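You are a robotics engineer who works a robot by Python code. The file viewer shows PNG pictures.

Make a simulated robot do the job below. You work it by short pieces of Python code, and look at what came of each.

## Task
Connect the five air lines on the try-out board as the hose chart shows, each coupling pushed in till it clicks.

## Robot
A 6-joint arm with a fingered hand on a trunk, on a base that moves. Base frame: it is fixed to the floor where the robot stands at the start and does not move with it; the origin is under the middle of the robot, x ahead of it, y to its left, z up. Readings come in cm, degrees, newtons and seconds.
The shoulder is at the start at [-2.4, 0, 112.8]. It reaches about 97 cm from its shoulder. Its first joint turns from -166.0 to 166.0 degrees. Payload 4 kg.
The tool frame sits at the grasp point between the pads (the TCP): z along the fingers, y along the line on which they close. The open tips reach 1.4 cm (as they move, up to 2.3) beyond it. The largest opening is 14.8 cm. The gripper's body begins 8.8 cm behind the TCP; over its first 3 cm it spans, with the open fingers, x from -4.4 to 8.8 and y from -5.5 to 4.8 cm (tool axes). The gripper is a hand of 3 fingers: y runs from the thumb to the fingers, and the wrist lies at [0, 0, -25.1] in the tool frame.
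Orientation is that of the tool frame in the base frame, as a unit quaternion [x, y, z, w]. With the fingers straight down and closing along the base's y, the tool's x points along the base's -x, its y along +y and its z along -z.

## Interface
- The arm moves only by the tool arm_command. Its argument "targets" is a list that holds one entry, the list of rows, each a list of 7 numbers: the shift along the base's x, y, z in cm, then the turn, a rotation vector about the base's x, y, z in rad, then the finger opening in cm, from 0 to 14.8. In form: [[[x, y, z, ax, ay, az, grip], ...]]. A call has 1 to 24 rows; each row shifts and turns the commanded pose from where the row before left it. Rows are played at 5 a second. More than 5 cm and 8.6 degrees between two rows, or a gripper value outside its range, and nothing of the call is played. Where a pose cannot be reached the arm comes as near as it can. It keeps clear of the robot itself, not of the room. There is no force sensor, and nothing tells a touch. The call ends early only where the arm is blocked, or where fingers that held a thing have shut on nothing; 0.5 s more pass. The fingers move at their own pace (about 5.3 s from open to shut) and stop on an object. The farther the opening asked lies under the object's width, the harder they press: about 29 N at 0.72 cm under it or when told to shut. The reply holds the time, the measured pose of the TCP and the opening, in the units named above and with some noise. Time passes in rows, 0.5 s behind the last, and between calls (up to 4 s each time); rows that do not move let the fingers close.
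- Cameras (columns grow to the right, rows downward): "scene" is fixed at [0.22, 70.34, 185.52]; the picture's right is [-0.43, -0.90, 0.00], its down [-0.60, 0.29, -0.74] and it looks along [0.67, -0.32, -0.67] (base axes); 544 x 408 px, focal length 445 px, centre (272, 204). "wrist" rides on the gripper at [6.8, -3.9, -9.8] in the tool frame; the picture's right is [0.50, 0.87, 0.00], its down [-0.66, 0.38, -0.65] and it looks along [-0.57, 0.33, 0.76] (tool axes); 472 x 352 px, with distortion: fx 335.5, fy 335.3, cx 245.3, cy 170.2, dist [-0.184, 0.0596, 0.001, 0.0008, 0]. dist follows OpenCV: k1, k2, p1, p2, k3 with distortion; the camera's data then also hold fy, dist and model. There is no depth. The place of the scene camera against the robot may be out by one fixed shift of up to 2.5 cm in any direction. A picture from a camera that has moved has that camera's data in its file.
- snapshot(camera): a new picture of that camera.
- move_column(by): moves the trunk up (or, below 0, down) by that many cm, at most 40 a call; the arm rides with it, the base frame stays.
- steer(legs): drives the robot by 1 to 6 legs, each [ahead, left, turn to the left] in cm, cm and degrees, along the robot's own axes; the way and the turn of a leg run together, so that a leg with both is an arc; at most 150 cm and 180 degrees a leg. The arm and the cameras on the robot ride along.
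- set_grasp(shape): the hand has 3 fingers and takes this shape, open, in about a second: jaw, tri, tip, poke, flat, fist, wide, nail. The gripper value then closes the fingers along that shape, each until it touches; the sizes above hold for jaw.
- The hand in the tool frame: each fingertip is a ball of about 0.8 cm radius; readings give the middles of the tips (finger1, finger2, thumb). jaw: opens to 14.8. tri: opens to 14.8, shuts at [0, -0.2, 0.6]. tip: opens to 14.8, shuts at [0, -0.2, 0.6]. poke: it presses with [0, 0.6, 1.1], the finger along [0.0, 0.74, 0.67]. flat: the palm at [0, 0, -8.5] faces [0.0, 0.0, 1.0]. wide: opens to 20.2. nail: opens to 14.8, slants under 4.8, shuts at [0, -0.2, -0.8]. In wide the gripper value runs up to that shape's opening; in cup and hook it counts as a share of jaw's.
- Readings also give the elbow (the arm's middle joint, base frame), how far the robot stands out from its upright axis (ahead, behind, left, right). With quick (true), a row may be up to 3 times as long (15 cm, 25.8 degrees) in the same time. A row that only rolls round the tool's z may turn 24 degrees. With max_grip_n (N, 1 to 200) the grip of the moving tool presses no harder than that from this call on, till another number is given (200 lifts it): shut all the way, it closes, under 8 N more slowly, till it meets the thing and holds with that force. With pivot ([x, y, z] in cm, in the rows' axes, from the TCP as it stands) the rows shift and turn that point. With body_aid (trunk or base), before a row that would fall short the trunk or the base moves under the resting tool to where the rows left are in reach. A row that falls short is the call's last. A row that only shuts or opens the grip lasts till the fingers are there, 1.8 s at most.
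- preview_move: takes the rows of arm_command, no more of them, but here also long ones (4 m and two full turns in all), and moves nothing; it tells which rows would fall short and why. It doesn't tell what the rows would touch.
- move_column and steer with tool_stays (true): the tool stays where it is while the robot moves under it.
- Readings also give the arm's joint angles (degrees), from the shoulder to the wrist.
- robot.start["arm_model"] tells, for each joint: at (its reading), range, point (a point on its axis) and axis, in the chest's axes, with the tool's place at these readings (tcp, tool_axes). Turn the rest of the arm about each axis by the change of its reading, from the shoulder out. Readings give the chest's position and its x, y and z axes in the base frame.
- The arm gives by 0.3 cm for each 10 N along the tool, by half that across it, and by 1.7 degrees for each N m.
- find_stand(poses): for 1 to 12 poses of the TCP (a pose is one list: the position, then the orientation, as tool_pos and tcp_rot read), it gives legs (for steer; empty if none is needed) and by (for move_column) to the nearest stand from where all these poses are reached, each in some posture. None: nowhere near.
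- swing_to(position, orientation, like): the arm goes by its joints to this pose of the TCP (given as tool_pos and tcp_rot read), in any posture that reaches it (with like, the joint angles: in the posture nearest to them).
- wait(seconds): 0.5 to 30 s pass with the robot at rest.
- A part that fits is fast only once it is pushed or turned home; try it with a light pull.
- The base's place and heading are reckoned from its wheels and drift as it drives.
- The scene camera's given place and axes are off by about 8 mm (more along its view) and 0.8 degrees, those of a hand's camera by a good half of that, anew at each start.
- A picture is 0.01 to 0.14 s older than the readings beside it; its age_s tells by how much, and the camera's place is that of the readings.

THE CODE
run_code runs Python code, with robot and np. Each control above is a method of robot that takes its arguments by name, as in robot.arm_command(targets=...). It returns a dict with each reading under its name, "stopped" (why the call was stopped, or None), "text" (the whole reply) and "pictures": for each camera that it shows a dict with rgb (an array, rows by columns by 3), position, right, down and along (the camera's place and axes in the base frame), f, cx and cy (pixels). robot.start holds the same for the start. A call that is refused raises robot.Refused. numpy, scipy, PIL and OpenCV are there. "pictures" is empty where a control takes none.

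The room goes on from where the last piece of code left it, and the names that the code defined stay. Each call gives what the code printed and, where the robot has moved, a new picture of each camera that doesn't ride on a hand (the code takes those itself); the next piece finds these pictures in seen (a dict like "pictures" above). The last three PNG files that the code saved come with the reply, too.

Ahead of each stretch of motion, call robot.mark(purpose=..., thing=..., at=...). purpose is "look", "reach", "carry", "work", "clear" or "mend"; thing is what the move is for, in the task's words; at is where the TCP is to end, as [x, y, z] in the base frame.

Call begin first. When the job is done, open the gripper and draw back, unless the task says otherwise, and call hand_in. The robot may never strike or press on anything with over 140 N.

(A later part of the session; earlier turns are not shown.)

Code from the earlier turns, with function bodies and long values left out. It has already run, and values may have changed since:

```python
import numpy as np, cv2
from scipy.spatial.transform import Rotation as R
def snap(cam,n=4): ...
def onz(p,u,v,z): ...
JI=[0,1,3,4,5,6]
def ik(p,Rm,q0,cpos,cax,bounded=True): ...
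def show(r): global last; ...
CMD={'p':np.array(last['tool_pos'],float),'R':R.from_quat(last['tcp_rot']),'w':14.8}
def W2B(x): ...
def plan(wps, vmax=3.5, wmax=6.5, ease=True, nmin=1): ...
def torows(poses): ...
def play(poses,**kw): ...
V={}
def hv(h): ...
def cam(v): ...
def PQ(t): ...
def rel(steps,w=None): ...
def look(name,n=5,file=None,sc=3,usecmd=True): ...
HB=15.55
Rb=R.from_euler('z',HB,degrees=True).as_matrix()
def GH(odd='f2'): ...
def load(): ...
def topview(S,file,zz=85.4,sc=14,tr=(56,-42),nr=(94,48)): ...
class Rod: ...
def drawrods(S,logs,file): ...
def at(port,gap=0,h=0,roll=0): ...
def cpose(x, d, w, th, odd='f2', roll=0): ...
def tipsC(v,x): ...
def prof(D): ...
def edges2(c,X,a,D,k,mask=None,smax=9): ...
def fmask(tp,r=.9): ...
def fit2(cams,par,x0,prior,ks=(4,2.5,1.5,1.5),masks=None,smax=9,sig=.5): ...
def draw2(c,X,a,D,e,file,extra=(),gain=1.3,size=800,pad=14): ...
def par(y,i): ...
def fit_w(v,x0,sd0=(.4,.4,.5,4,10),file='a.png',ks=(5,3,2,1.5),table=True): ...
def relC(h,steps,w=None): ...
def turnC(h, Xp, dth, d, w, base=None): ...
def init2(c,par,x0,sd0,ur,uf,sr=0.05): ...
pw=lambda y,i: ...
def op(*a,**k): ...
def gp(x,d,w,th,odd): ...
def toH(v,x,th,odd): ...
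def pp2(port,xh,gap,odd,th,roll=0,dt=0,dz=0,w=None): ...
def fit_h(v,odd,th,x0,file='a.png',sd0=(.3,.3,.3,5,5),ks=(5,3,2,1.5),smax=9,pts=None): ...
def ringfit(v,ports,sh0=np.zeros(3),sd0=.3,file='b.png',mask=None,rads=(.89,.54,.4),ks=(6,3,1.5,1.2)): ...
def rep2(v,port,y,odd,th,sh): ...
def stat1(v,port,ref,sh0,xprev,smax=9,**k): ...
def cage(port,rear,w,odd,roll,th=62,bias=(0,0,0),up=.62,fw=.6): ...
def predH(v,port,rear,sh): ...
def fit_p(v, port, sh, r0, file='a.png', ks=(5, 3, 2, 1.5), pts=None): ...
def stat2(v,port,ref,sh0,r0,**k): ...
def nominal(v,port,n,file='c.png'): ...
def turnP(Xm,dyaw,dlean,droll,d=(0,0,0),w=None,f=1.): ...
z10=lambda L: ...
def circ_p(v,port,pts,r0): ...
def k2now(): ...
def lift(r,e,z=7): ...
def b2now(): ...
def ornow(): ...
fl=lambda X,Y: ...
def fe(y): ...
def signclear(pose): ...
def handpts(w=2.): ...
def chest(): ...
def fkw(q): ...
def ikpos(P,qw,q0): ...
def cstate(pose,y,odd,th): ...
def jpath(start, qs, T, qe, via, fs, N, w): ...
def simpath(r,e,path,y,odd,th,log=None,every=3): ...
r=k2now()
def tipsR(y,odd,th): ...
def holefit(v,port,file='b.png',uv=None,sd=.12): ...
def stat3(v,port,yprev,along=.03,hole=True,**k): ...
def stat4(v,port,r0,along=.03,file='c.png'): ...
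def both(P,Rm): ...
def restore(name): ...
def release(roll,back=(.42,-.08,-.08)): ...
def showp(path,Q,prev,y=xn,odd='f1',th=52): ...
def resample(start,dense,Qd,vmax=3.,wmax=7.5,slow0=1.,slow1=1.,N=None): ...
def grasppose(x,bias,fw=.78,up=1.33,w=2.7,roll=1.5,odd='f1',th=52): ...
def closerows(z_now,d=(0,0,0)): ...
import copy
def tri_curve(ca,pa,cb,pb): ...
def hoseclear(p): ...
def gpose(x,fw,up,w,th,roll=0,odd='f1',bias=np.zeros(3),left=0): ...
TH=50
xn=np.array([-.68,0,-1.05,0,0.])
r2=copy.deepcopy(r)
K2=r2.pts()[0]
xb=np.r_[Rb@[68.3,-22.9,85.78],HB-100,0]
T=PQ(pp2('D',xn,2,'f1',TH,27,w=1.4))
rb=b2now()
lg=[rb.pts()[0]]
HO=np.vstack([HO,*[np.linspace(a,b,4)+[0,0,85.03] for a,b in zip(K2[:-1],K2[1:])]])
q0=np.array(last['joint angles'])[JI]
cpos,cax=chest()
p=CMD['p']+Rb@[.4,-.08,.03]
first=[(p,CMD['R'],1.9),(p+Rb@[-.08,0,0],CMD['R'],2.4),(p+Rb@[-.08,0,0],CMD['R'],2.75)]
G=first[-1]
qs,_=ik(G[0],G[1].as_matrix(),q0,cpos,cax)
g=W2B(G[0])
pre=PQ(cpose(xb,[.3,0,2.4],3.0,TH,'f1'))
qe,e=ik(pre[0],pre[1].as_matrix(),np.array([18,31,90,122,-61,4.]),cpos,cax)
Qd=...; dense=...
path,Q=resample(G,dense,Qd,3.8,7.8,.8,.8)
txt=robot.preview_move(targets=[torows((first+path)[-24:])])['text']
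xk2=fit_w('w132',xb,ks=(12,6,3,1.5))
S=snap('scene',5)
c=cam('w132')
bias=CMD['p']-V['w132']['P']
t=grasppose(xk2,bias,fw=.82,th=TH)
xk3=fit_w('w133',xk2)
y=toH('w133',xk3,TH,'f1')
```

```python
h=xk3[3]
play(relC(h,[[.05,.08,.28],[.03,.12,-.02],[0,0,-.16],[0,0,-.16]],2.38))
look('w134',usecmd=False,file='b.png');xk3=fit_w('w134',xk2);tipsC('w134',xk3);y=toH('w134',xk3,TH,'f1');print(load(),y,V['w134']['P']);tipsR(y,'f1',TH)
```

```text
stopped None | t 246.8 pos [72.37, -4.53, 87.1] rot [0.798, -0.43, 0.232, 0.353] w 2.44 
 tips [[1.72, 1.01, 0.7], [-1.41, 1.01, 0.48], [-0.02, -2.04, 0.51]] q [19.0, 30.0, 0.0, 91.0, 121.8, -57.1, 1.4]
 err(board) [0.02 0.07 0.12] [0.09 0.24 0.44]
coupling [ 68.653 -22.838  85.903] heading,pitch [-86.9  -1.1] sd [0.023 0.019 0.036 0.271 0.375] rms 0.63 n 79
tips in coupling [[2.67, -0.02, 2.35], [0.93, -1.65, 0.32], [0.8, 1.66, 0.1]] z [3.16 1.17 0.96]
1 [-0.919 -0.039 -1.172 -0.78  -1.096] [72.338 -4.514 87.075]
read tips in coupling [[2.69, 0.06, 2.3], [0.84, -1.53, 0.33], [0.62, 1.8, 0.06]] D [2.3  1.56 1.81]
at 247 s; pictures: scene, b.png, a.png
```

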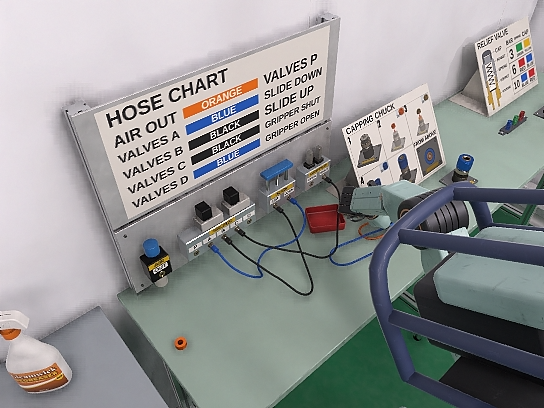

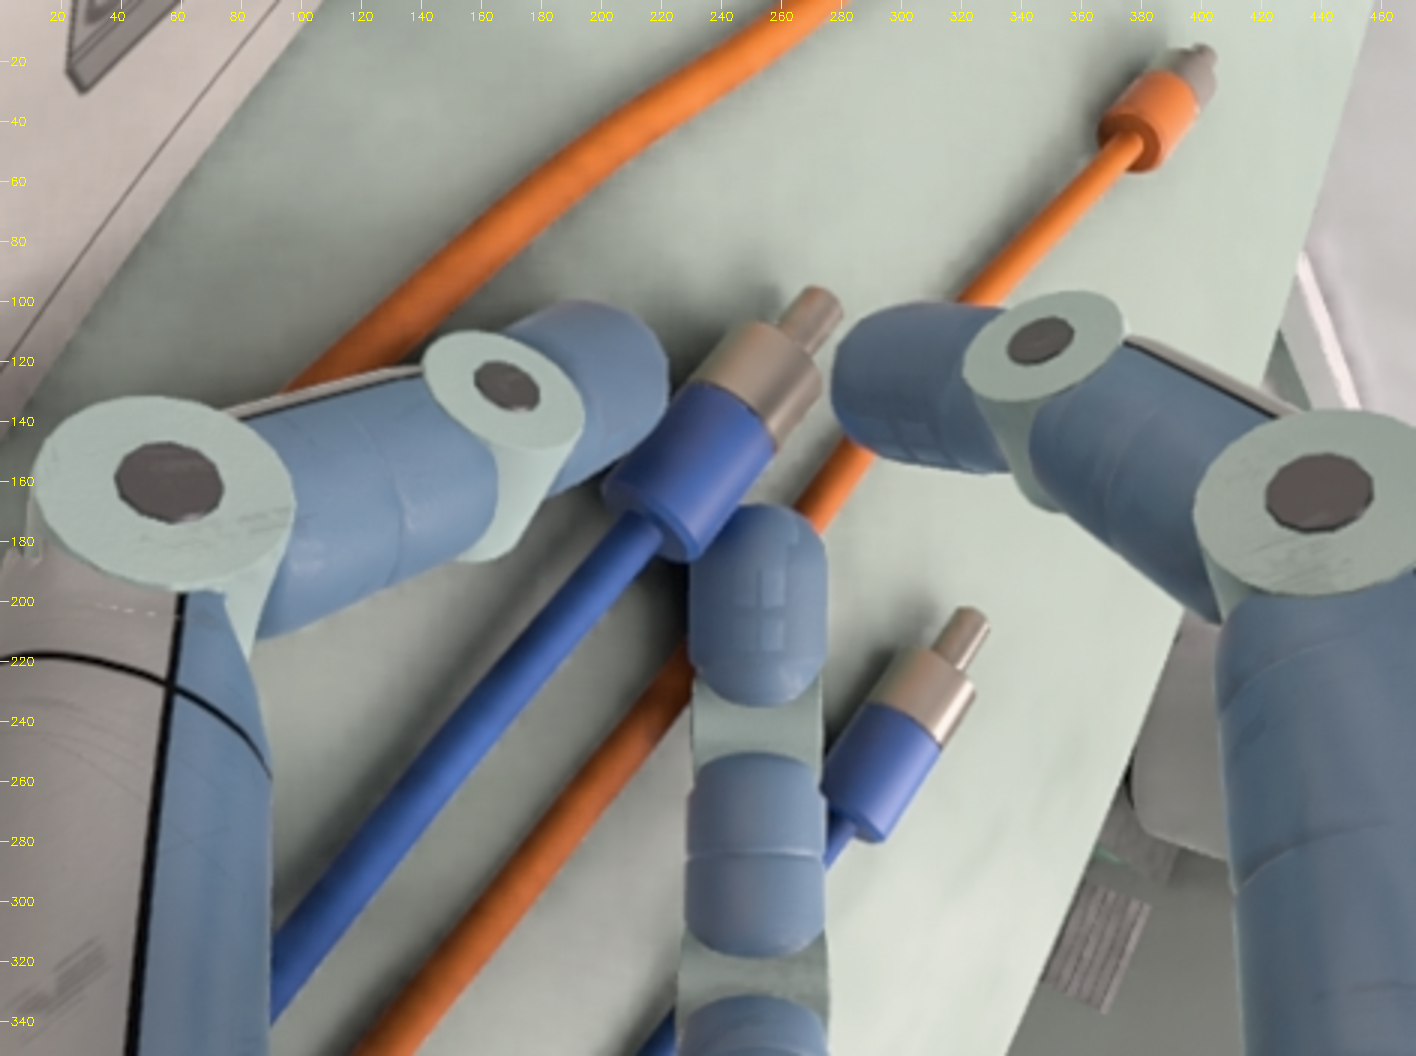

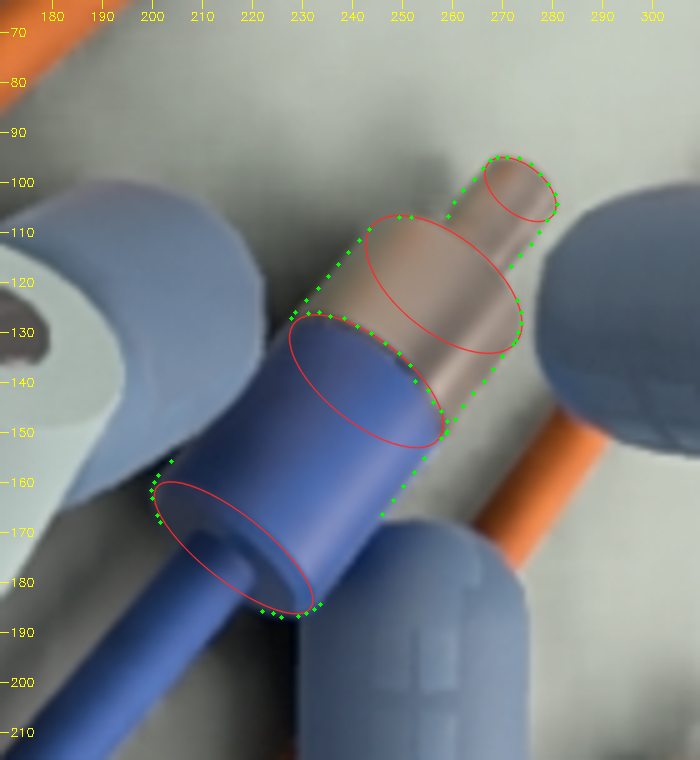

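```python
Xp=CMD['p']+CMD['R'].apply(GH('f1'));Qd=R.from_rotvec(hv(h)*np.radians(3))
p=Xp+Qd.apply(CMD['p']-Xp)-hv(h)*.05;Rn=Qd*CMD['R']
play([(p+[0,0,dz],Rn,w) for w,dz in ((2.38,-.11),(1.4,-.19),(1.4,-.25),(1.4,-.29),(1.4,-.31))],max_grip_n=10)
look('w135',usecmd=False,file='b.png');xk4=fit_w('w135',xk3,ks=(8,5,3,1.5));xh=toH('w135',xk4,TH,'f1');print(load(),xh,V['w135']['P']);tipsR(xh,'f1',TH)
G=(CMD['p'],CMD['R'],1.4);cpos,cax=chest();q0=np.array(last['joint angles'])[JI];qs,_=ik(G[0],G[1].as_matrix(),q0,cpos,cax)
T=PQ(pp2('D',xn,2,'f1',TH,27,w=1.4));qe,_=ik(T[0],T[1].as_matrix(),np.array([3,18,102,100,22,-20.]),cpos,cax);print(qs,qe)
dense,Qd=jpath(G,qs,T,qe,[(68.3,-23.6,88.3),(66.5,-23,90),(68,-15,93.5),(75,0,96.5),(83,12,96.8)],[(.07,.02),(.17,.13),(.37,.35),(.62,.6),(.86,.9)],150,1.4)
path,Q=resample(G,dense,Qd,2.7,7.4,.6,1.0);print(len(path));showp(path[::2],Q[::2],G,xn,th=TH);print([hoseclear(p)[0] for p in path])
rb=Rod([68.5,-22.9,.75],-103,+1);lg=[rb.pts()[0]];simpath(rb,0,path+[PQ(pp2('D',xn,-1.2,'f1',TH,27,w=1.4))],xn,'f1',TH,lg,1)
dn=lambda X: np.vstack([np.linspace(a,b,6) for a,b in zip(X[:-1],X[1:])])
for X in lg:
    A,B=dn(X),dn(K2);d=np.linalg.norm(A[:,None]-B[None],axis=2);i,j=np.unravel_index(d.argmin(),d.shape);print(A[i].round(1),(A[i]-B[j]).round(1),X[:,0].min().round(1))
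drawrods(S,lg[::4],'c.png')
```

```text
stopped None | t 248.7 pos [72.25, -4.61, 86.79] rot [0.791, -0.44, 0.254, 0.341] w 1.24 
 tips [[0.92, 0.49, 0.38], [-0.84, 0.96, 0.43], [-0.03, -1.49, 0.61]] q [19.0, 29.1, 0.0, 93.4, 119.3, -54.7, 6.4]
 err(board) [-0.08 -0.04  0.12] [-0.13  0.09  0.38]
coupling [ 68.564 -23.023  85.854] heading,pitch [-81.8  -0.3] sd [0.024 0.021 0.04  0.297 0.428] rms 0.52 n 47
2 [-0.688 -0.107 -0.956  4.281 -0.766] [72.306 -4.482 86.816]
read tips in coupling [[1.63, 0.02, 1.53], [0.76, -1.2, 0.5], [0.76, 1.33, -0.02]] D [1.53 1.3  1.33]
[ 19.024  29.416  93.005 119.582 -54.845   6.398] [  6.336  14.923 104.938  99.155  23.038 -21.53 ]
21
[ 68.6 -23.1  86.4] [-102.   -0.    5.] [ 19.  28.  94. 119. -54.   6.] sign 1.8 zmin 85.7 step 0.8 0.7
[ 66.9 -22.5  88.6] [-95.  -2.   6.] [ 21.  21. 102. 117. -47.   4.] sign 5.0 zmin 87.9 step 2.8 6.9
[ 67.1 -18.5  91.1] [-81.  -5.   9.] [ 20.  11. 112. 114. -35.  -1.] sign 7.7 zmin 90.3 step 4.6 14.2
[ 68.1 -13.5  92.8] [-69.  -7.  12.] [ 18.   5. 118. 112. -26.  -4.] sign 8.8 zmin 91.9 step 5.4 12.2
[69.9 -8.6 94.1] [-59.  -7.  15.] [ 15.   1. 120. 110. -20.  -6.] sign 10.6 zmin 93.1 step 5.4 10.7
[72.2 -3.9 95. ] [-49.  -7.  17.] [ 12.  -0. 121. 109. -14.  -8.] sign 13.5 zmin 94.1 step 5.4 9.8
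[74.6  0.8 95.6] [-39.  -6.  20.] [  9.  -0. 120. 107.  -8. -10.] sign 17.1 zmin 94.6 step 5.4 10.2
[77.2  5.4 95.8] [-28.  -5.  22.] [  8.   1. 119. 105.   0. -13.] sign 20.8 zmin 94.7 step 5.4 11.2
[80.1  9.8 95.9] [-16.  -4.  24.] [  7.   4. 115. 103.   9. -16.] sign 24.0 zmin 94.7 step 5.4 11.5
[83.6 13.7 95.6] [-5. -1. 26.] [  6.  10. 110. 100.  18. -20.] sign 25.4 zmin 94.4 step 5.3 11.3
[85.9 15.3 94.2] [ 0. -0. 27.] [  6.  15. 105.  99.  23. -22.] sign 24.6 zmin 93.0 step 3.2 5.5
[np.float64(5.7), np.float64(7.2), np.float64(9.9), np.float64(11.0), np.float64(9.7), np.float64(8.5), np.float64(7.7), np.float64(7.1), np.float64(6.2), np.float64(5.0), np.float64(4.4), np.float64(4.1), np.float64(4.8), np.float64(4.6), np.float64(3.5), np.float64(2.6), np.float64(2.5), np.float64(3.1), np.float64(2.8), np.float64(2.0), np.float64(1.5)]
0 [ 69. -23.   1.] [-102.   -0.    5.] F [-0.14 -0.05 -0.45] M [-0.2 -0.5  0. ] | far [ 62. -21.   1.] -103
1 [ 68. -23.   2.] [-100.   -0.    6.] F [ 0.02 -0.03 -0.48] M [-0.2 -1.  -0.3] | far [ 62. -21.   1.] -103
2 [ 67. -22.   4.] [-95.  -2.   6.] F [ 0.11  0.03 -0.5 ] M [-0.2 -1.6 -1.5] | far [ 62. -21.   1.] -103
3 [ 67. -21.   5.] [-88.  -4.   7.] F [ 0.44  0.01 -0.44] M [-0.1 -2.1 -2.3] | far [ 62. -21.   1.] -103
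4 [ 67. -19.   6.] [-81.  -5.   9.] F [ 0.45 -0.   -0.43] M [ 0.  -2.4 -2.1] | far [ 62. -19.   1.] -96
5 [ 68. -16.   7.] [-75.  -6.  10.] F [ 0.46 -0.01 -0.42] M [ 0.1 -2.6 -1.9] | far [ 63. -18.   1.] -91
6 [ 68. -13.   8.] [-69.  -7.  12.] F [ 0.46 -0.02 -0.41] M [ 0.2 -2.8 -1.5] | far [ 62. -16.   1.] -86
7 [ 69. -11.   8.] [-64.  -7.  13.] F [ 0.46 -0.04 -0.4 ] M [ 0.2 -2.8 -1.1] | far [ 62. -15.   1.] -82
8 [70. -9.  9.] [-59.  -7.  15.] F [ 0.45 -0.06 -0.4 ] M [ 0.2 -2.9 -0.5] | far [ 62. -14.   1.] -79
9 [71. -6. 10.] [-54.  -7.  16.] F [ 0.43 -0.08 -0.41] M [ 0.2 -2.9  0. ] | far [ 62. -13.   1.] -77
10 [72. -4. 10.] [-49.  -7.  17.] F [ 0.4  -0.11 -0.42] M [ 0.2 -2.9  0.6] | far [ 62. -13.   1.] -76
11 [73. -2. 10.] [-44.  -6.  18.] F [ 0.37 -0.15 -0.43] M [ 0.1 -2.8  1.1] | far [ 62. -13.   1.] -75
12 [75.  1. 11.] [-39.  -6.  20.] F [ 0.32 -0.2  -0.44] M [ 0.1 -2.7  1.6] | far [ 62. -13.   1.] -75
13 [76.  3. 11.] [-33.  -6.  21.] F [ 0.24 -0.26 -0.46] M [ 0.  -2.6  2. ] | far [ 62. -13.   1.] -75
14 [77.  5. 11.] [-28.  -5.  22.] F [ 0.05 -0.38 -0.53] M [-0.1 -2.6  2.6] | far [ 62. -13.   1.] -75
15 [79.  8. 11.] [-22.  -5.  23.] F [-0.03 -0.44 -0.53] M [-0.1 -2.5  2.8] | far [ 62. -13.   1.] -76
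16 [80. 10. 11.] [-16.  -4.  24.] F [-0.06 -0.46 -0.52] M [-0.2 -2.4  2.8] | far [ 62. -13.   1.] -79
17 [82. 12. 11.] [-11.  -2.  25.] F [-0.11 -0.48 -0.5 ] M [-0.3 -2.2  2.7] | far [ 63. -12.   1.] -83
18 [84. 14. 11.] [-5. -1. 26.] F [-0.16 -0.49 -0.49] M [-0.3 -2.   2.5] | far [ 63. -12.   1.] -88
19 [85. 15. 10.] [-2. -0. 27.] F [-0.2  -0.48 -0.47] M [-0.4 -1.7  2.3] | far [ 63. -12.   1.] -91
20 [86. 15.  9.] [ 0. -0. 27.] F [-0.22 -0.48 -0.46] M [-0.4 -1.6  2.1] | far [ 63. -12.   1.] -92
21 [89. 15.  9.] [ 0. -0. 27.] F [-0.46 -0.54 -0.51] M [-0.5 -1.7  2.3] | far [ 63. -12.   1.] -96
[71.   2.9  0.8] [ 0.2 -0.5 -1.3] 61.4
[71.1  2.8  0.3] [ 0.2 -0.6 -1.8] 61.4
[71.1  2.8  0.3] [ 0.2 -0.5 -1.8] 61.4
[71.1  2.8  0.3] [ 0.2 -0.6 -1.8] 61.4
[71.   3.3  0.5] [-0.  -0.4 -1.5] 61.5
[70.4  2.6  1.8] [-0.2  0.1 -0.4] 62.1
[67.9  3.1  2.9] [-2.6  0.6  0.7] 61.8
[66.1  1.1  4.9] [-4.6  0.3  1.9] 59.6
[65.5  0.6  6.3] [-5.2  0.1  3.1] 57.7
[65.9 -0.   7.6] [-4.8 -0.5  4.4] 56.2
[72.6 -8.5  9.2] [-4.4 -3.   3.3] 54.9
[74.  -6.   9.7] [-2.4 -1.1  4. ] 54.0
[75.4 -3.5 10. ] [-0.7  1.1  4.4] 53.4
[76.8 -0.9 10.3] [1.3 3.  4.9] 53.1
[71.6  5.6 10.1] [-3.  -1.8  7. ] 53.0
[74.3  6.7 10.4] [-1.8 -2.1  6.4] 53.0
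[76.   8.5 10.5] [-1.6 -1.9  5.7] 53.7
[77.4 10.4 10.5] [-1.3 -1.3  5. ] 54.8
[79.  12.2 10.5] [-1.  -1.1  4.2] 56.2
[80.4 13.8 10.1] [-0.8 -0.9  3.2] 57.8
[81.4 14.7  9.3] [-0.4 -0.6  2.1] 58.9
[81.4 15.1  8.5] [-0.4 -0.3  1.3] 59.5
[81.1 14.7  7.5] [-0.1  0.   0.6] 62.4
at 249 s; pictures: scene, b.png, a.png, c.png
```

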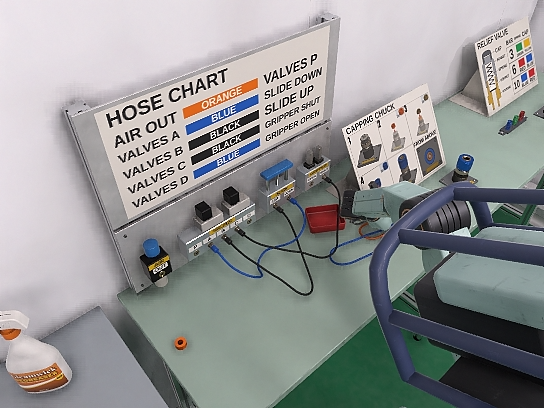

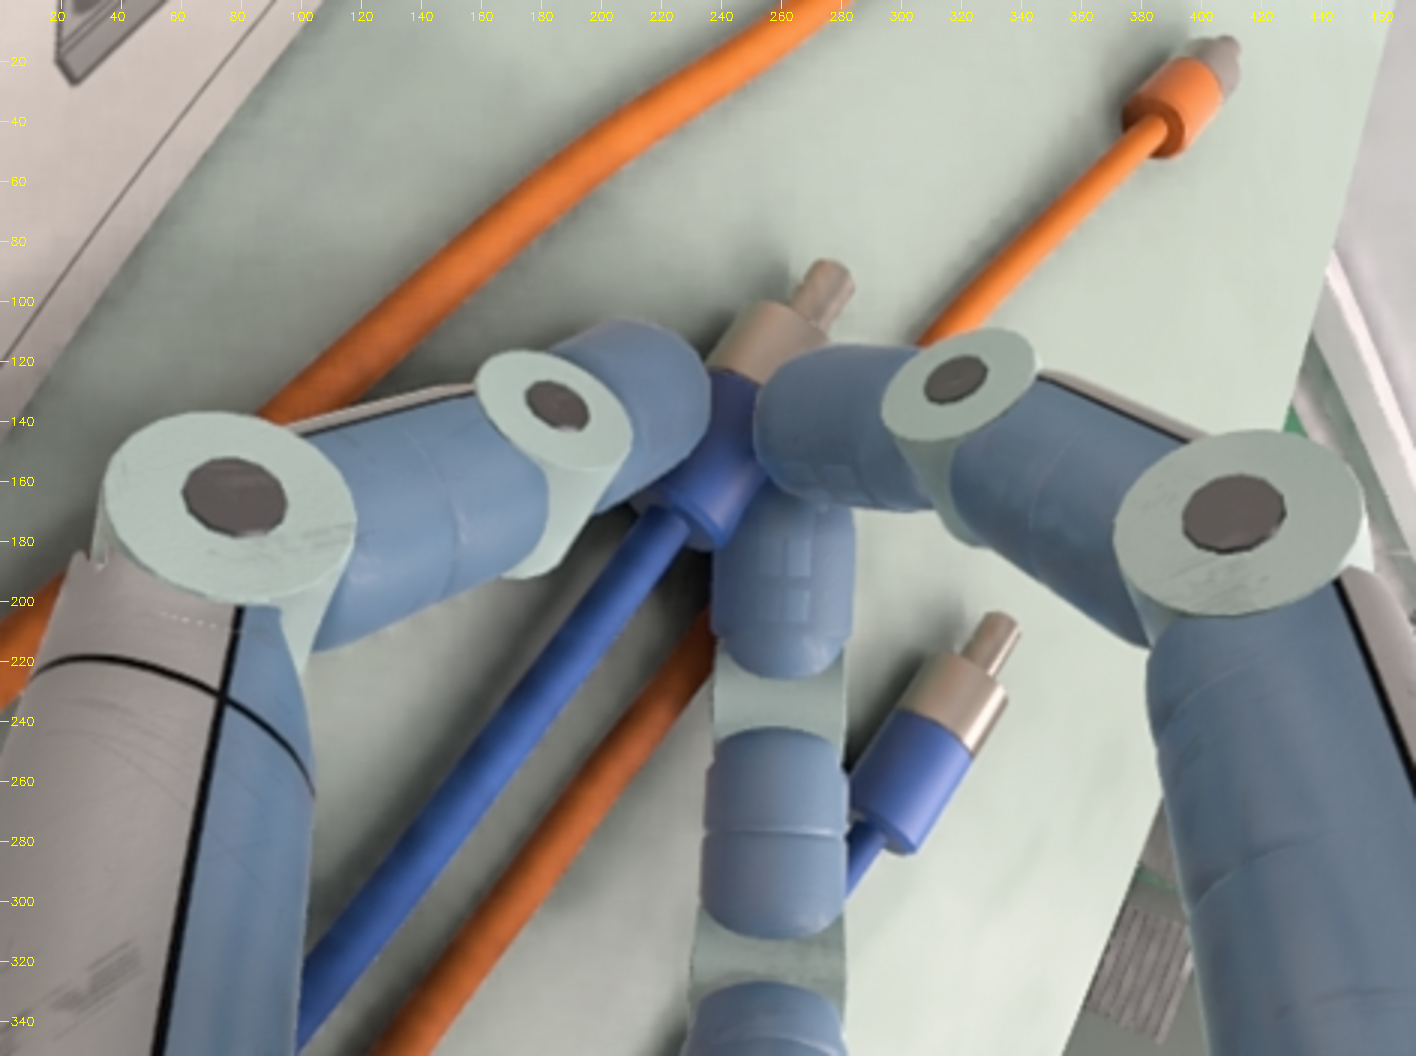

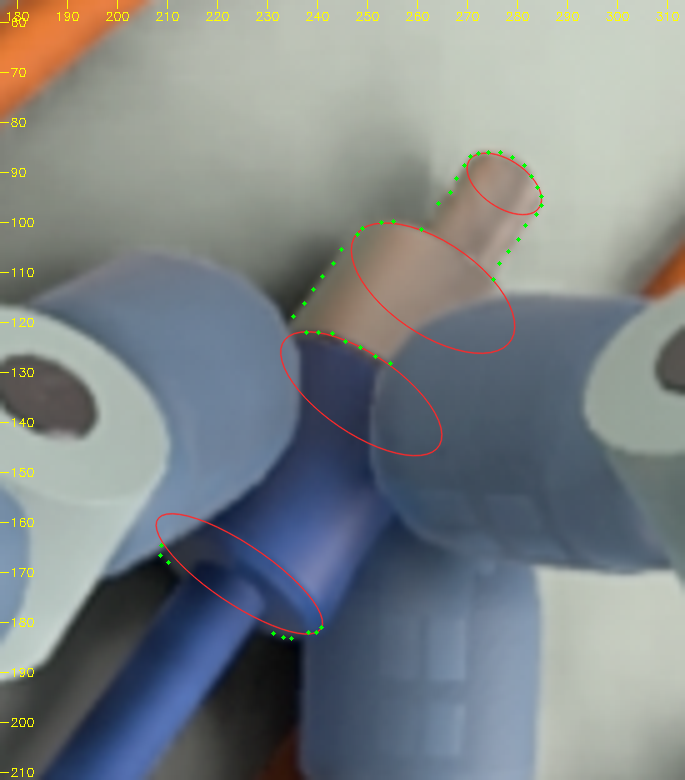

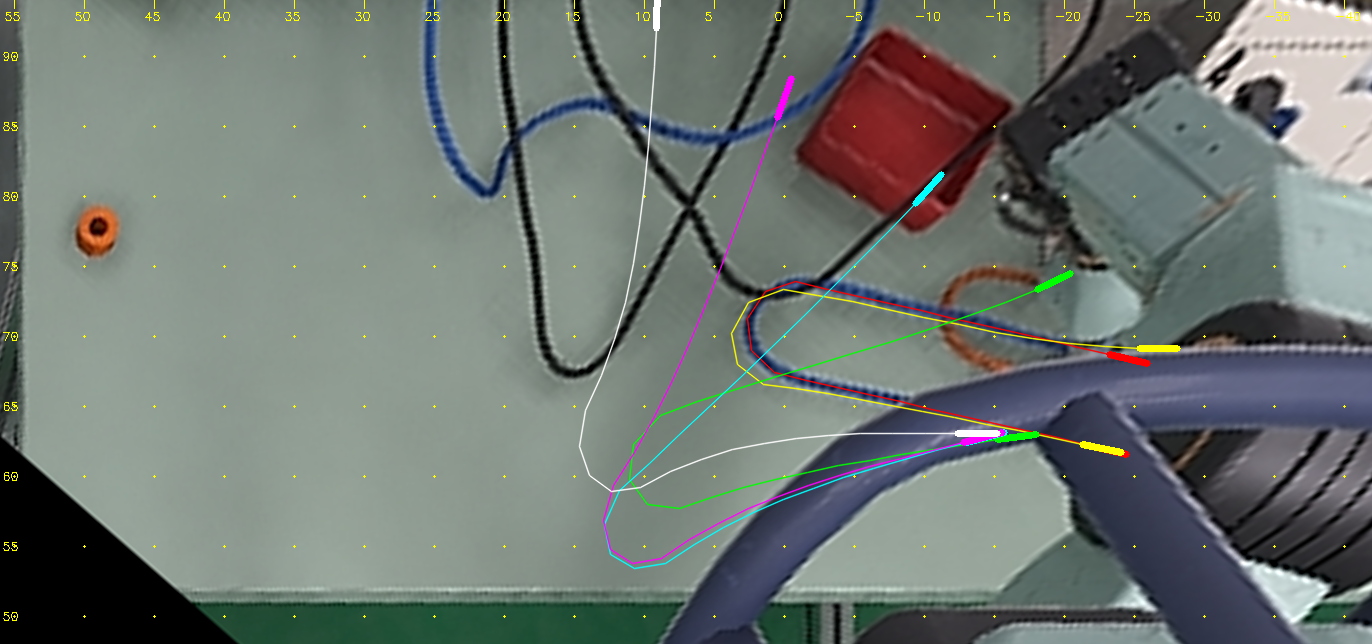

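```python
dense,Qd=jpath(G,qs,T,qe,[(68.1,-24,88.3),(65.3,-25,89.5),(64.3,-23,90.8),(68,-14,93.8),(75,0,96.5),(83,12,96.8)],[(.06,.02),(.15,.1),(.23,.22),(.42,.38),(.65,.6),(.87,.9)],150,1.4)
path,Q=resample(G,dense,Qd,2.7,7.4,.6,1.0);print(len(path));print([hoseclear(p)[0] for p in path])
rb=Rod([68.5,-22.9,.75],-103,+1);lg=[rb.pts()[0]];simpath(rb,0,path+[PQ(pp2('D',xn,-1.2,'f1',TH,27,w=1.4))],xn,'f1',TH,lg,1)
for X in lg:
    A,B=dn(X),dn(K2);d=np.linalg.norm(A[:,None]-B[None],axis=2);i,j=np.unravel_index(d.argmin(),d.shape);print(A[i].round(1),(A[i]-B[j]).round(1),X[:,0].min().round(1))
drawrods(S,lg[:14:2],'c.png')
```

```text
23
[np.float64(5.7), np.float64(7.1), np.float64(8.9), np.float64(11.9), np.float64(13.3), np.float64(11.9), np.float64(10.1), np.float64(8.6), np.float64(7.6), np.float64(6.9), np.float64(5.8), np.float64(4.7), np.float64(4.4), np.float64(4.2), np.float64(5.0), np.float64(4.3), np.float64(3.5), np.float64(2.5), np.float64(2.5), np.float64(3.1), np.float64(2.8), np.float64(2.0), np.float64(1.5)]
0 [ 69. -23.   1.] [-102.   -0.    5.] F [-0.18 -0.05 -0.45] M [-0.2 -0.5  0.1] | far [ 62. -21.   1.] -103
1 [ 68. -23.   2.] [-101.   -0.    6.] F [-0.23 -0.06 -0.49] M [-0.2 -0.9 -0.1] | far [ 62. -21.   1.] -102
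2 [ 67. -24.   3.] [-99.  -1.   6.] F [-0.36 -0.01 -0.54] M [-0.2 -1.3 -0.6] | far [ 62. -22.   1.] -99
3 [ 65. -24.   4.] [-94.  -3.   6.] F [-0.28  0.09 -0.59] M [-0.1 -1.9 -1.8] | far [ 62. -22.   1.] -97
4 [ 64. -22.   5.] [-87.  -5.   7.] F [ 0.27  0.06 -0.49] M [-0.  -2.3 -3.1] | far [ 62. -22.   1.] -101
5 [ 65. -20.   6.] [-81.  -6.   8.] F [ 0.46  0.01 -0.42] M [ 0.1 -2.5 -2.9] | far [ 62. -20.   1.] -98
6 [ 66. -17.   7.] [-77.  -6.  10.] F [ 0.47 -0.   -0.41] M [ 0.1 -2.6 -2.4] | far [ 62. -19.   1.] -92
7 [ 67. -15.   7.] [-72.  -6.  11.] F [ 0.47 -0.01 -0.41] M [ 0.2 -2.7 -1.9] | far [ 62. -17.   1.] -88
8 [ 68. -13.   8.] [-67.  -7.  12.] F [ 0.47 -0.03 -0.41] M [ 0.2 -2.8 -1.4] | far [ 62. -16.   1.] -84
9 [ 69. -10.   9.] [-62.  -7.  14.] F [ 0.46 -0.04 -0.4 ] M [ 0.2 -2.9 -0.8] | far [ 62. -15.   1.] -81
10 [70. -8.  9.] [-57.  -7.  15.] F [ 0.44 -0.07 -0.41] M [ 0.2 -2.9 -0.3] | far [ 62. -14.   1.] -78
11 [71. -6. 10.] [-52.  -7.  16.] F [ 0.42 -0.09 -0.41] M [ 0.2 -2.9  0.2] | far [ 62. -13.   1.] -77
12 [72. -3. 10.] [-48.  -7.  17.] F [ 0.39 -0.12 -0.42] M [ 0.2 -2.9  0.8] | far [ 62. -13.   1.] -76
13 [74. -1. 10.] [-43.  -6.  19.] F [ 0.36 -0.16 -0.43] M [ 0.1 -2.8  1.3] | far [ 62. -13.   1.] -76
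14 [75.  1. 11.] [-38.  -6.  20.] F [ 0.3  -0.21 -0.44] M [ 0.1 -2.7  1.8] | far [ 62. -13.   1.] -76
15 [76.  3. 11.] [-32.  -6.  21.] F [ 0.19 -0.29 -0.48] M [ 0.  -2.6  2.3] | far [ 62. -13.   1.] -76
16 [77.  6. 11.] [-27.  -5.  22.] F [ 0.01 -0.41 -0.54] M [-0.1 -2.6  2.8] | far [ 62. -13.   1.] -76
17 [79.  8. 11.] [-21.  -4.  23.] F [-0.03 -0.44 -0.53] M [-0.1 -2.5  2.9] | far [ 62. -13.   1.] -77
18 [80. 10. 11.] [-16.  -3.  24.] F [-0.07 -0.47 -0.51] M [-0.2 -2.3  2.8] | far [ 62. -13.   1.] -80
19 [82. 12. 11.] [-10.  -2.  25.] F [-0.11 -0.48 -0.5 ] M [-0.3 -2.1  2.8] | far [ 62. -13.   1.] -84
20 [84. 14. 11.] [-5. -1. 26.] F [-0.17 -0.49 -0.48] M [-0.3 -1.9  2.6] | far [ 63. -12.   1.] -89
21 [85. 15. 10.] [-2. -0. 27.] F [-0.2  -0.49 -0.47] M [-0.4 -1.7  2.4] | far [ 63. -12.   1.] -91
22 [86. 15.  9.] [-0. -0. 27.] F [-0.23 -0.48 -0.45] M [-0.4 -1.6  2.2] | far [ 63. -12.   1.] -93
23 [89. 15.  9.] [ 0. -0. 27.] F [-0.46 -0.55 -0.5 ] M [-0.5 -1.7  2.3] | far [ 63. -12.   1.] -97
[71.   2.9  0.8] [ 0.2 -0.5 -1.3] 61.4
[70.7  2.7  0.3] [-0.  -0.2 -1.9] 61.4
[70.8  2.4  0.3] [ 0.1 -0.5 -1.9] 61.4
[70.6  1.8  0.3] [ 0.1 -0.7 -1.9] 61.6
[70.7  1.5  0.4] [ 0.1 -1.  -1.9] 61.6
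[71.   2.4  0.5] [ 0.3 -0.5 -1.6] 61.4
[70.7  2.8  1.5] [-0.  -0.2 -0.7] 61.8
[68.4  3.1  2.5] [-2.2  0.6  0.3] 62.1
[66.5  2.8  3.7] [-4.1  0.3  1.4] 60.4
[65.5  0.5  5.5] [-5.2  0.1  2.3] 58.5
[65.5 -0.1  6.8] [-5.3 -0.5  3.7] 56.9
[67.4 -2.8  8.6] [-4.6 -1.5  4.5] 55.6
[73.  -7.8  9.3] [-3.7 -2.7  3.5] 54.4
[74.3 -5.4  9.8] [-2.1 -0.5  4.1] 53.6
[75.7 -2.9 10.1] [-0.1  1.3  4.6] 53.1
[77.1 -0.5 10.3] [1.6 3.4 4.9] 52.9
[71.8  5.9 10.1] [-2.8 -1.5  7. ] 52.9
[74.1  7.1 10.4] [-2.1 -1.7  6.3] 53.0
[76.2  8.7 10.5] [-1.4 -1.7  5.7] 53.8
[77.6 10.6 10.5] [-1.4 -1.4  4.8] 54.9
[79.2 12.3 10.5] [-0.9 -1.   4.2] 56.3
[80.5 13.9 10.1] [-0.7 -0.8  3.2] 57.9
[81.4 14.7  9.3] [-0.4 -0.6  2.1] 58.9
[81.4 15.   8.5] [-0.4 -0.3  1.3] 59.5
[81.1 14.7  7.5] [-0.1 -0.   0.6] 62.4
at 249 s; pictures: c.png
```

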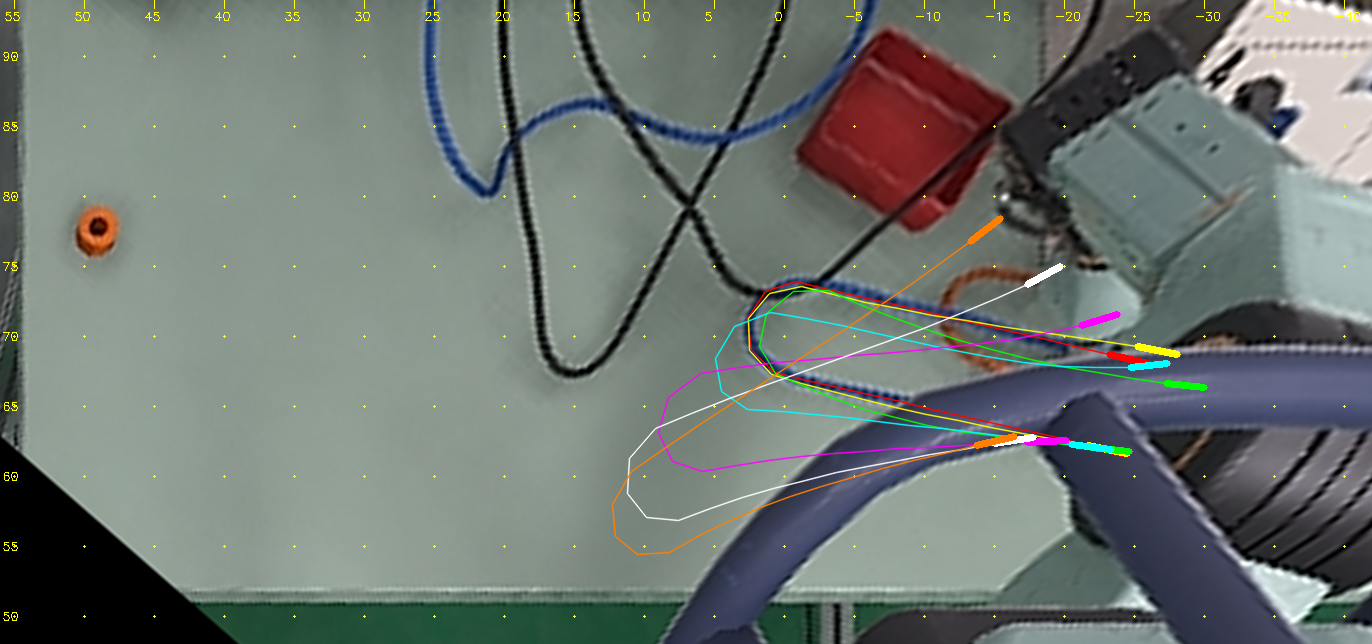

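```python
dense,Qd=jpath(G,qs,T,qe,[(68.0,-24.5,88.3),(65.7,-27,90),(64.6,-25.3,92),(68,-14,94),(75,0,96.5),(83,12,96.8)],[(.06,.02),(.15,.09),(.23,.22),(.42,.38),(.65,.6),(.87,.9)],150,1.2)
path,Q=resample(G,dense,Qd,2.7,7.4,.6,1.0);print(len(path));print([round(signclear(p),1) for p in path])
rb=Rod([68.5,-22.9,.75],-103,+1);lg=[rb.pts()[0]];simpath(rb,0,path+[PQ(pp2('D',xn,-1.2,'f1',TH,27,w=1.4))],xn,'f1',TH,lg,1)
for X in lg[:12]:
    A,B=dn(X),dn(K2);d=np.linalg.norm(A[:,None]-B[None],axis=2);i,j=np.unravel_index(d.argmin(),d.shape);print(A[i].round(1),(A[i]-B[j]).round(1),X[:,0].min().round(1))
txt=robot.preview_move(targets=[torows(path[:24])])['text'];print(txt);assert 'every row' in txt
robot.mark(purpose='carry',thing='blue hose coupling to VALVES D',at=T[0].round(1).tolist())
play(rel([[0,0,-.1]],1.2)+path[:9],max_grip_n=10)
look('w136',file='b.png',usecmd=False);y=fit_h('w136','f1',TH,xh+[0,0,-.1,-3,0],ks=(8,5,3,1.5));tipsR(y,'f1',TH)
S=snap('scene',5);drawrods(S,[lg[9]],'c.png')
```

```text
24
[np.float64(1.8), np.float64(2.7), np.float64(3.9), np.float64(6.2), np.float64(8.2), np.float64(9.0), np.float64(9.5), np.float64(9.0), np.float64(8.9), np.float64(9.5), np.float64(10.2), np.float64(11.0), np.float64(12.3), np.float64(13.9), np.float64(15.6), np.float64(17.5), np.float64(19.4), np.float64(20.9), np.float64(22.5), np.float64(24.0), np.float64(24.8), np.float64(25.4), np.float64(25.3), np.float64(24.6)]
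0 [ 69. -23.   1.] [-102.    0.    5.] F [-0.22 -0.06 -0.45] M [-0.2 -0.5  0.1] | far [ 62. -21.   1.] -103
1 [ 68. -24.   2.] [-101.   -0.    6.] F [-0.32 -0.08 -0.49] M [-0.2 -0.8  0.1] | far [ 62. -21.   1.] -101
2 [ 67. -25.   3.] [-101.   -0.    6.] F [-0.39 -0.06 -0.53] M [-0.2 -1.2 -0.3] | far [ 62. -22.   1.] -100
3 [ 66. -26.   4.] [-98.  -1.   7.] F [-0.36  0.02 -0.59] M [-0.1 -1.7 -1.1] | far [ 61. -23.   1.] -101
4 [ 65. -25.   6.] [-91.  -3.   8.] F [-0.01  0.08 -0.57] M [ 0.  -2.3 -2.5] | far [ 61. -23.   1.] -104
5 [ 65. -23.   7.] [-85.  -4.   9.] F [ 0.44 -0.01 -0.43] M [ 0.1 -2.5 -3. ] | far [ 61. -23.   1.] -106
6 [ 66. -20.   7.] [-80.  -5.  10.] F [ 0.46 -0.01 -0.42] M [ 0.1 -2.6 -2.6] | far [ 62. -21.   1.] -99
7 [ 66. -18.   7.] [-76.  -6.  10.] F [ 0.47 -0.01 -0.41] M [ 0.2 -2.7 -2.1] | far [ 62. -19.   1.] -93
8 [ 67. -15.   8.] [-72.  -6.  11.] F [ 0.47 -0.02 -0.41] M [ 0.2 -2.7 -1.6] | far [ 62. -18.   1.] -88
9 [ 68. -13.   8.] [-67.  -7.  12.] F [ 0.46 -0.03 -0.41] M [ 0.2 -2.8 -1.1] | far [ 62. -16.   1.] -84
10 [ 69. -10.   9.] [-62.  -7.  14.] F [ 0.46 -0.05 -0.41] M [ 0.2 -2.8 -0.6] | far [ 62. -15.   1.] -80
11 [70. -8.  9.] [-57.  -7.  15.] F [ 0.44 -0.07 -0.41] M [ 0.2 -2.9 -0.1] | far [ 62. -14.   1.] -78
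12 [71. -6. 10.] [-53.  -7.  16.] F [ 0.42 -0.1  -0.42] M [ 0.2 -2.9  0.5] | far [ 62. -14.   1.] -77
13 [72. -3. 10.] [-48.  -7.  17.] F [ 0.38 -0.13 -0.43] M [ 0.1 -2.8  1. ] | far [ 62. -14.   1.] -76
14 [74. -1. 10.] [-43.  -6.  19.] F [ 0.34 -0.18 -0.44] M [ 0.1 -2.8  1.5] | far [ 62. -13.   1.] -76
15 [75.  1. 11.] [-38.  -6.  20.] F [ 0.28 -0.23 -0.45] M [ 0.1 -2.7  2. ] | far [ 62. -13.   1.] -76
16 [76.  3. 11.] [-32.  -6.  21.] F [ 0.16 -0.32 -0.49] M [-0.  -2.6  2.5] | far [ 62. -13.   1.] -76
17 [77.  6. 11.] [-27.  -5.  22.] F [ 0.01 -0.43 -0.53] M [-0.1 -2.6  3. ] | far [ 62. -13.   1.] -76
18 [79.  8. 11.] [-21.  -4.  23.] F [-0.03 -0.46 -0.52] M [-0.2 -2.4  3. ] | far [ 62. -13.   1.] -78
19 [80. 10. 11.] [-16.  -3.  24.] F [-0.07 -0.48 -0.51] M [-0.2 -2.3  3. ] | far [ 62. -13.   1.] -81
20 [82. 12. 11.] [-10.  -2.  25.] F [-0.11 -0.5  -0.49] M [-0.3 -2.1  2.9] | far [ 62. -13.   1.] -86
21 [84. 14. 11.] [-5. -1. 26.] F [-0.17 -0.5  -0.48] M [-0.4 -1.9  2.7] | far [ 62. -13.   1.] -90
22 [85. 15. 10.] [-2. -0. 27.] F [-0.21 -0.5  -0.46] M [-0.4 -1.7  2.5] | far [ 62. -13.   1.] -93
23 [86. 15.  9.] [ 0. -0. 27.] F [-0.23 -0.49 -0.45] M [-0.4 -1.5  2.3] | far [ 62. -13.   1.] -94
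24 [89. 15.  9.] [ 0. -0. 27.] F [-0.47 -0.56 -0.5 ] M [-0.5 -1.6  2.4] | far [ 63. -12.   1.] -98
[71.   2.9  0.8] [ 0.2 -0.5 -1.3] 61.4
[70.8  2.6  0.3] [ 0.1 -0.3 -1.9] 61.4
[70.7  2.1  0.3] [ 0.1 -0.4 -1.9] 61.5
[70.5  0.9  0.3] [-0.1 -1.2 -2.1] 61.2
[70.7 -0.6  0.3] [ 0.  -1.  -2.8] 60.5
[71.  -0.4  0.6] [ 0.3 -1.2 -2.4] 60.4
[70.9  1.4  0.6] [ 0.3 -0.7 -1.8] 60.4
[70.6  1.5  2.2] [-0.1 -0.2 -0.4] 61.1
[68.   2.7  2.8] [-2.6  0.2  0.6] 61.6
[66.   3.   3.6] [-4.6  0.5  1.4] 59.7
[65.1  0.4  5.6] [-5.6  0.   2.4] 57.7
[65.1 -0.2  6.8] [-5.6 -0.6  3.7] 56.1
every row is in reach
fingertips at the last pose, as now bent (base frame): [[80.4, 37.5, 95.6], [79.9, 36.7, 94.2], [78.9, 39.0, 94.9]]
stopped None | t 251.1 pos [68.93, 2.54, 93.69] rot [0.889, -0.252, 0.331, 0.192] w 1.36 
 tips [[1.24, 0.64, 0.53], [-1.21, 0.76, 0.56], [0.04, -1.37, 0.62]] q [19.7, 5.2, 0.0, 117.7, 111.2, -27.1, -2.7]
 err(board) [-0.22 -0.14 -0.01] [-0.27  0.08  0.16]
in hand [-0.59  -0.368 -0.934  4.132 -2.52 ] sd [0.103 0.108 0.178 0.695 1.115] rms 0.84 n 22 
 tips [[1.81, 0.19, 1.78], [0.52, -1.0, 0.09], [0.67, 1.44, 0.12]] nose [ 3.634 -0.063 -1.12 ]
read tips in coupling [[1.84, 0.3, 1.74], [0.52, -0.94, 0.09], [0.76, 1.52, 0.07]] D [1.77 0.94 1.53]
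at 251 s; pictures: scene, b.png, a.png, c.png
```

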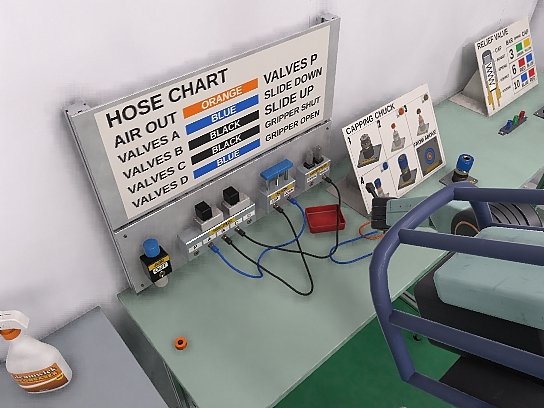

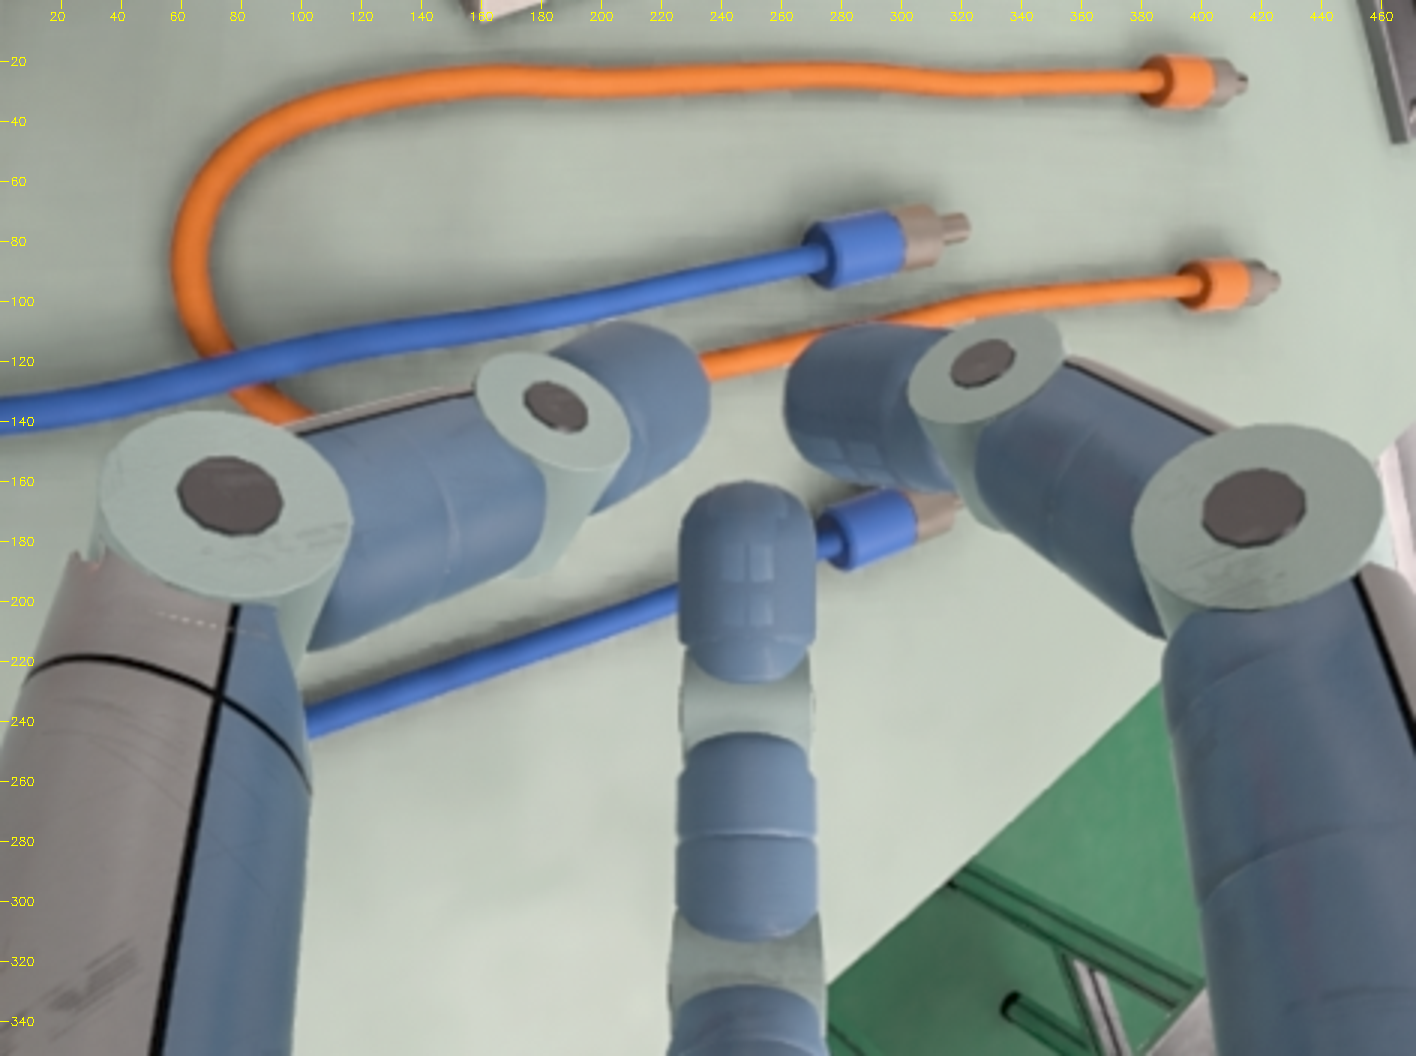

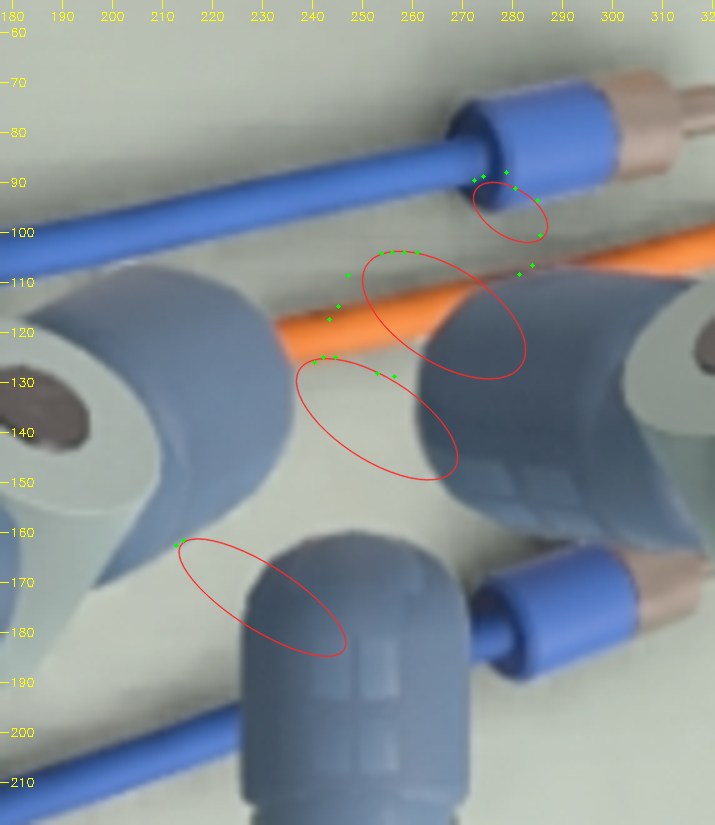

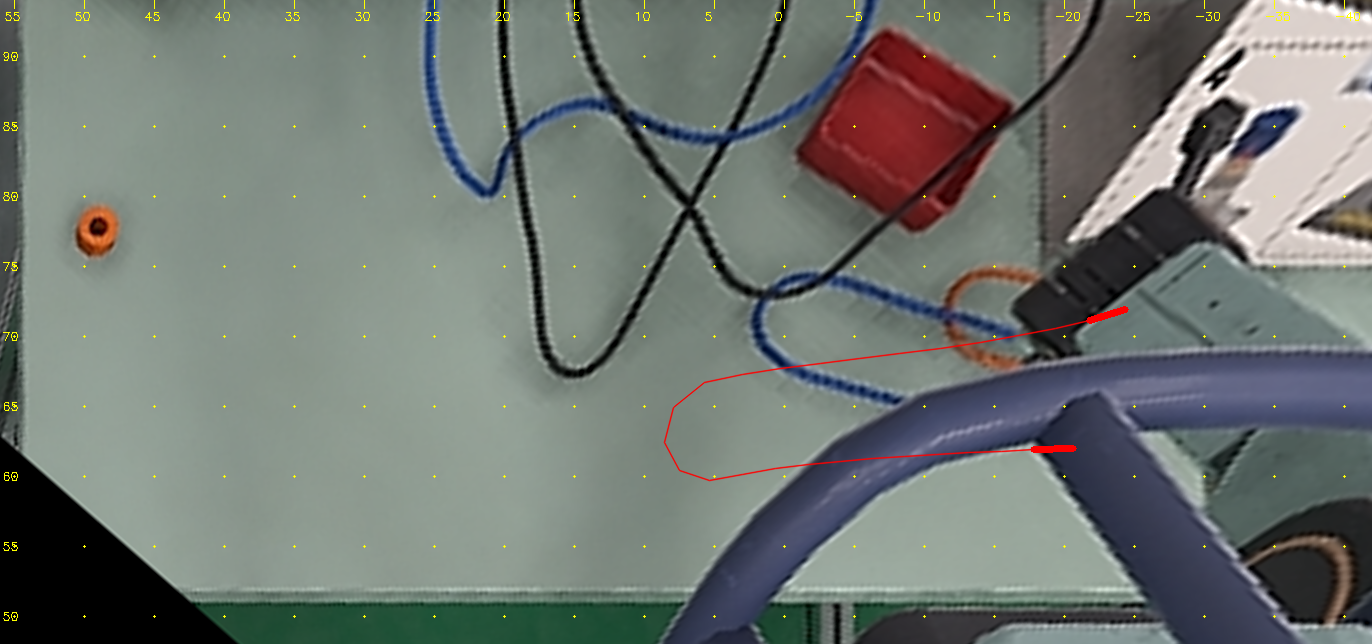

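```python
c=cam('w136');sd1=np.array((.6,.6,.1,8,3))
xk2=fit_w('w136',init2(c,pw,xk4,sd1,(275,85),(309,78)))
print([((onz(c,*uv,85.45)-xk2[:3])@np.c_[hv(xk2[3]),hv(xk2[3]+90)]).round(1) for uv in [(240,121),(268,115),(320,101),(350,97)]])
xoF=fit_w('w136',init2(c,pw,np.r_[Rb@[68.6,-36.4,85.78],HB-104,0],sd1,(386,27),(407,27)),file='b.png')
xbN=fit_w('w136',init2(c,pw,np.r_[Rb@[61.7,-22,85.78],HB-106,0],sd1,(279,180),(313,169)),file='c.png')
print([((onz(c,*uv,85.6)-xk2[:3])@np.c_[hv(xk2[3]),hv(xk2[3]+90)]).round(1) for uv in [(240,92),(200,101),(240,25),(300,26)]])
```

```text
coupling [ 68.007 -23.466  85.767] heading,pitch [-86.1   0.5] sd [0.009 0.036 0.045 0.216 0.451] rms 0.56 n 105
[array([-2.7, -1.7]), array([-0.6, -1.8]), array([ 4. , -1.8]), array([ 7.2, -2.1])]
coupling [ 68.36  -36.35   85.757] heading,pitch [-90.2   0.3] sd [0.017 0.072 0.047 0.327 0.5  ] rms 0.62 n 95
coupling [ 62.349 -21.078  85.787] heading,pitch [-87.2  -0.2] sd [0.031 0.053 0.094 0.621 1.501] rms 0.63 n 66
[array([-2.3,  0. ]), array([-5. ,  0.1]), array([-1.3,  4.1]), array([3.5, 3.6])]
at 251 s; pictures: scene, a.png, b.png, c.png
```

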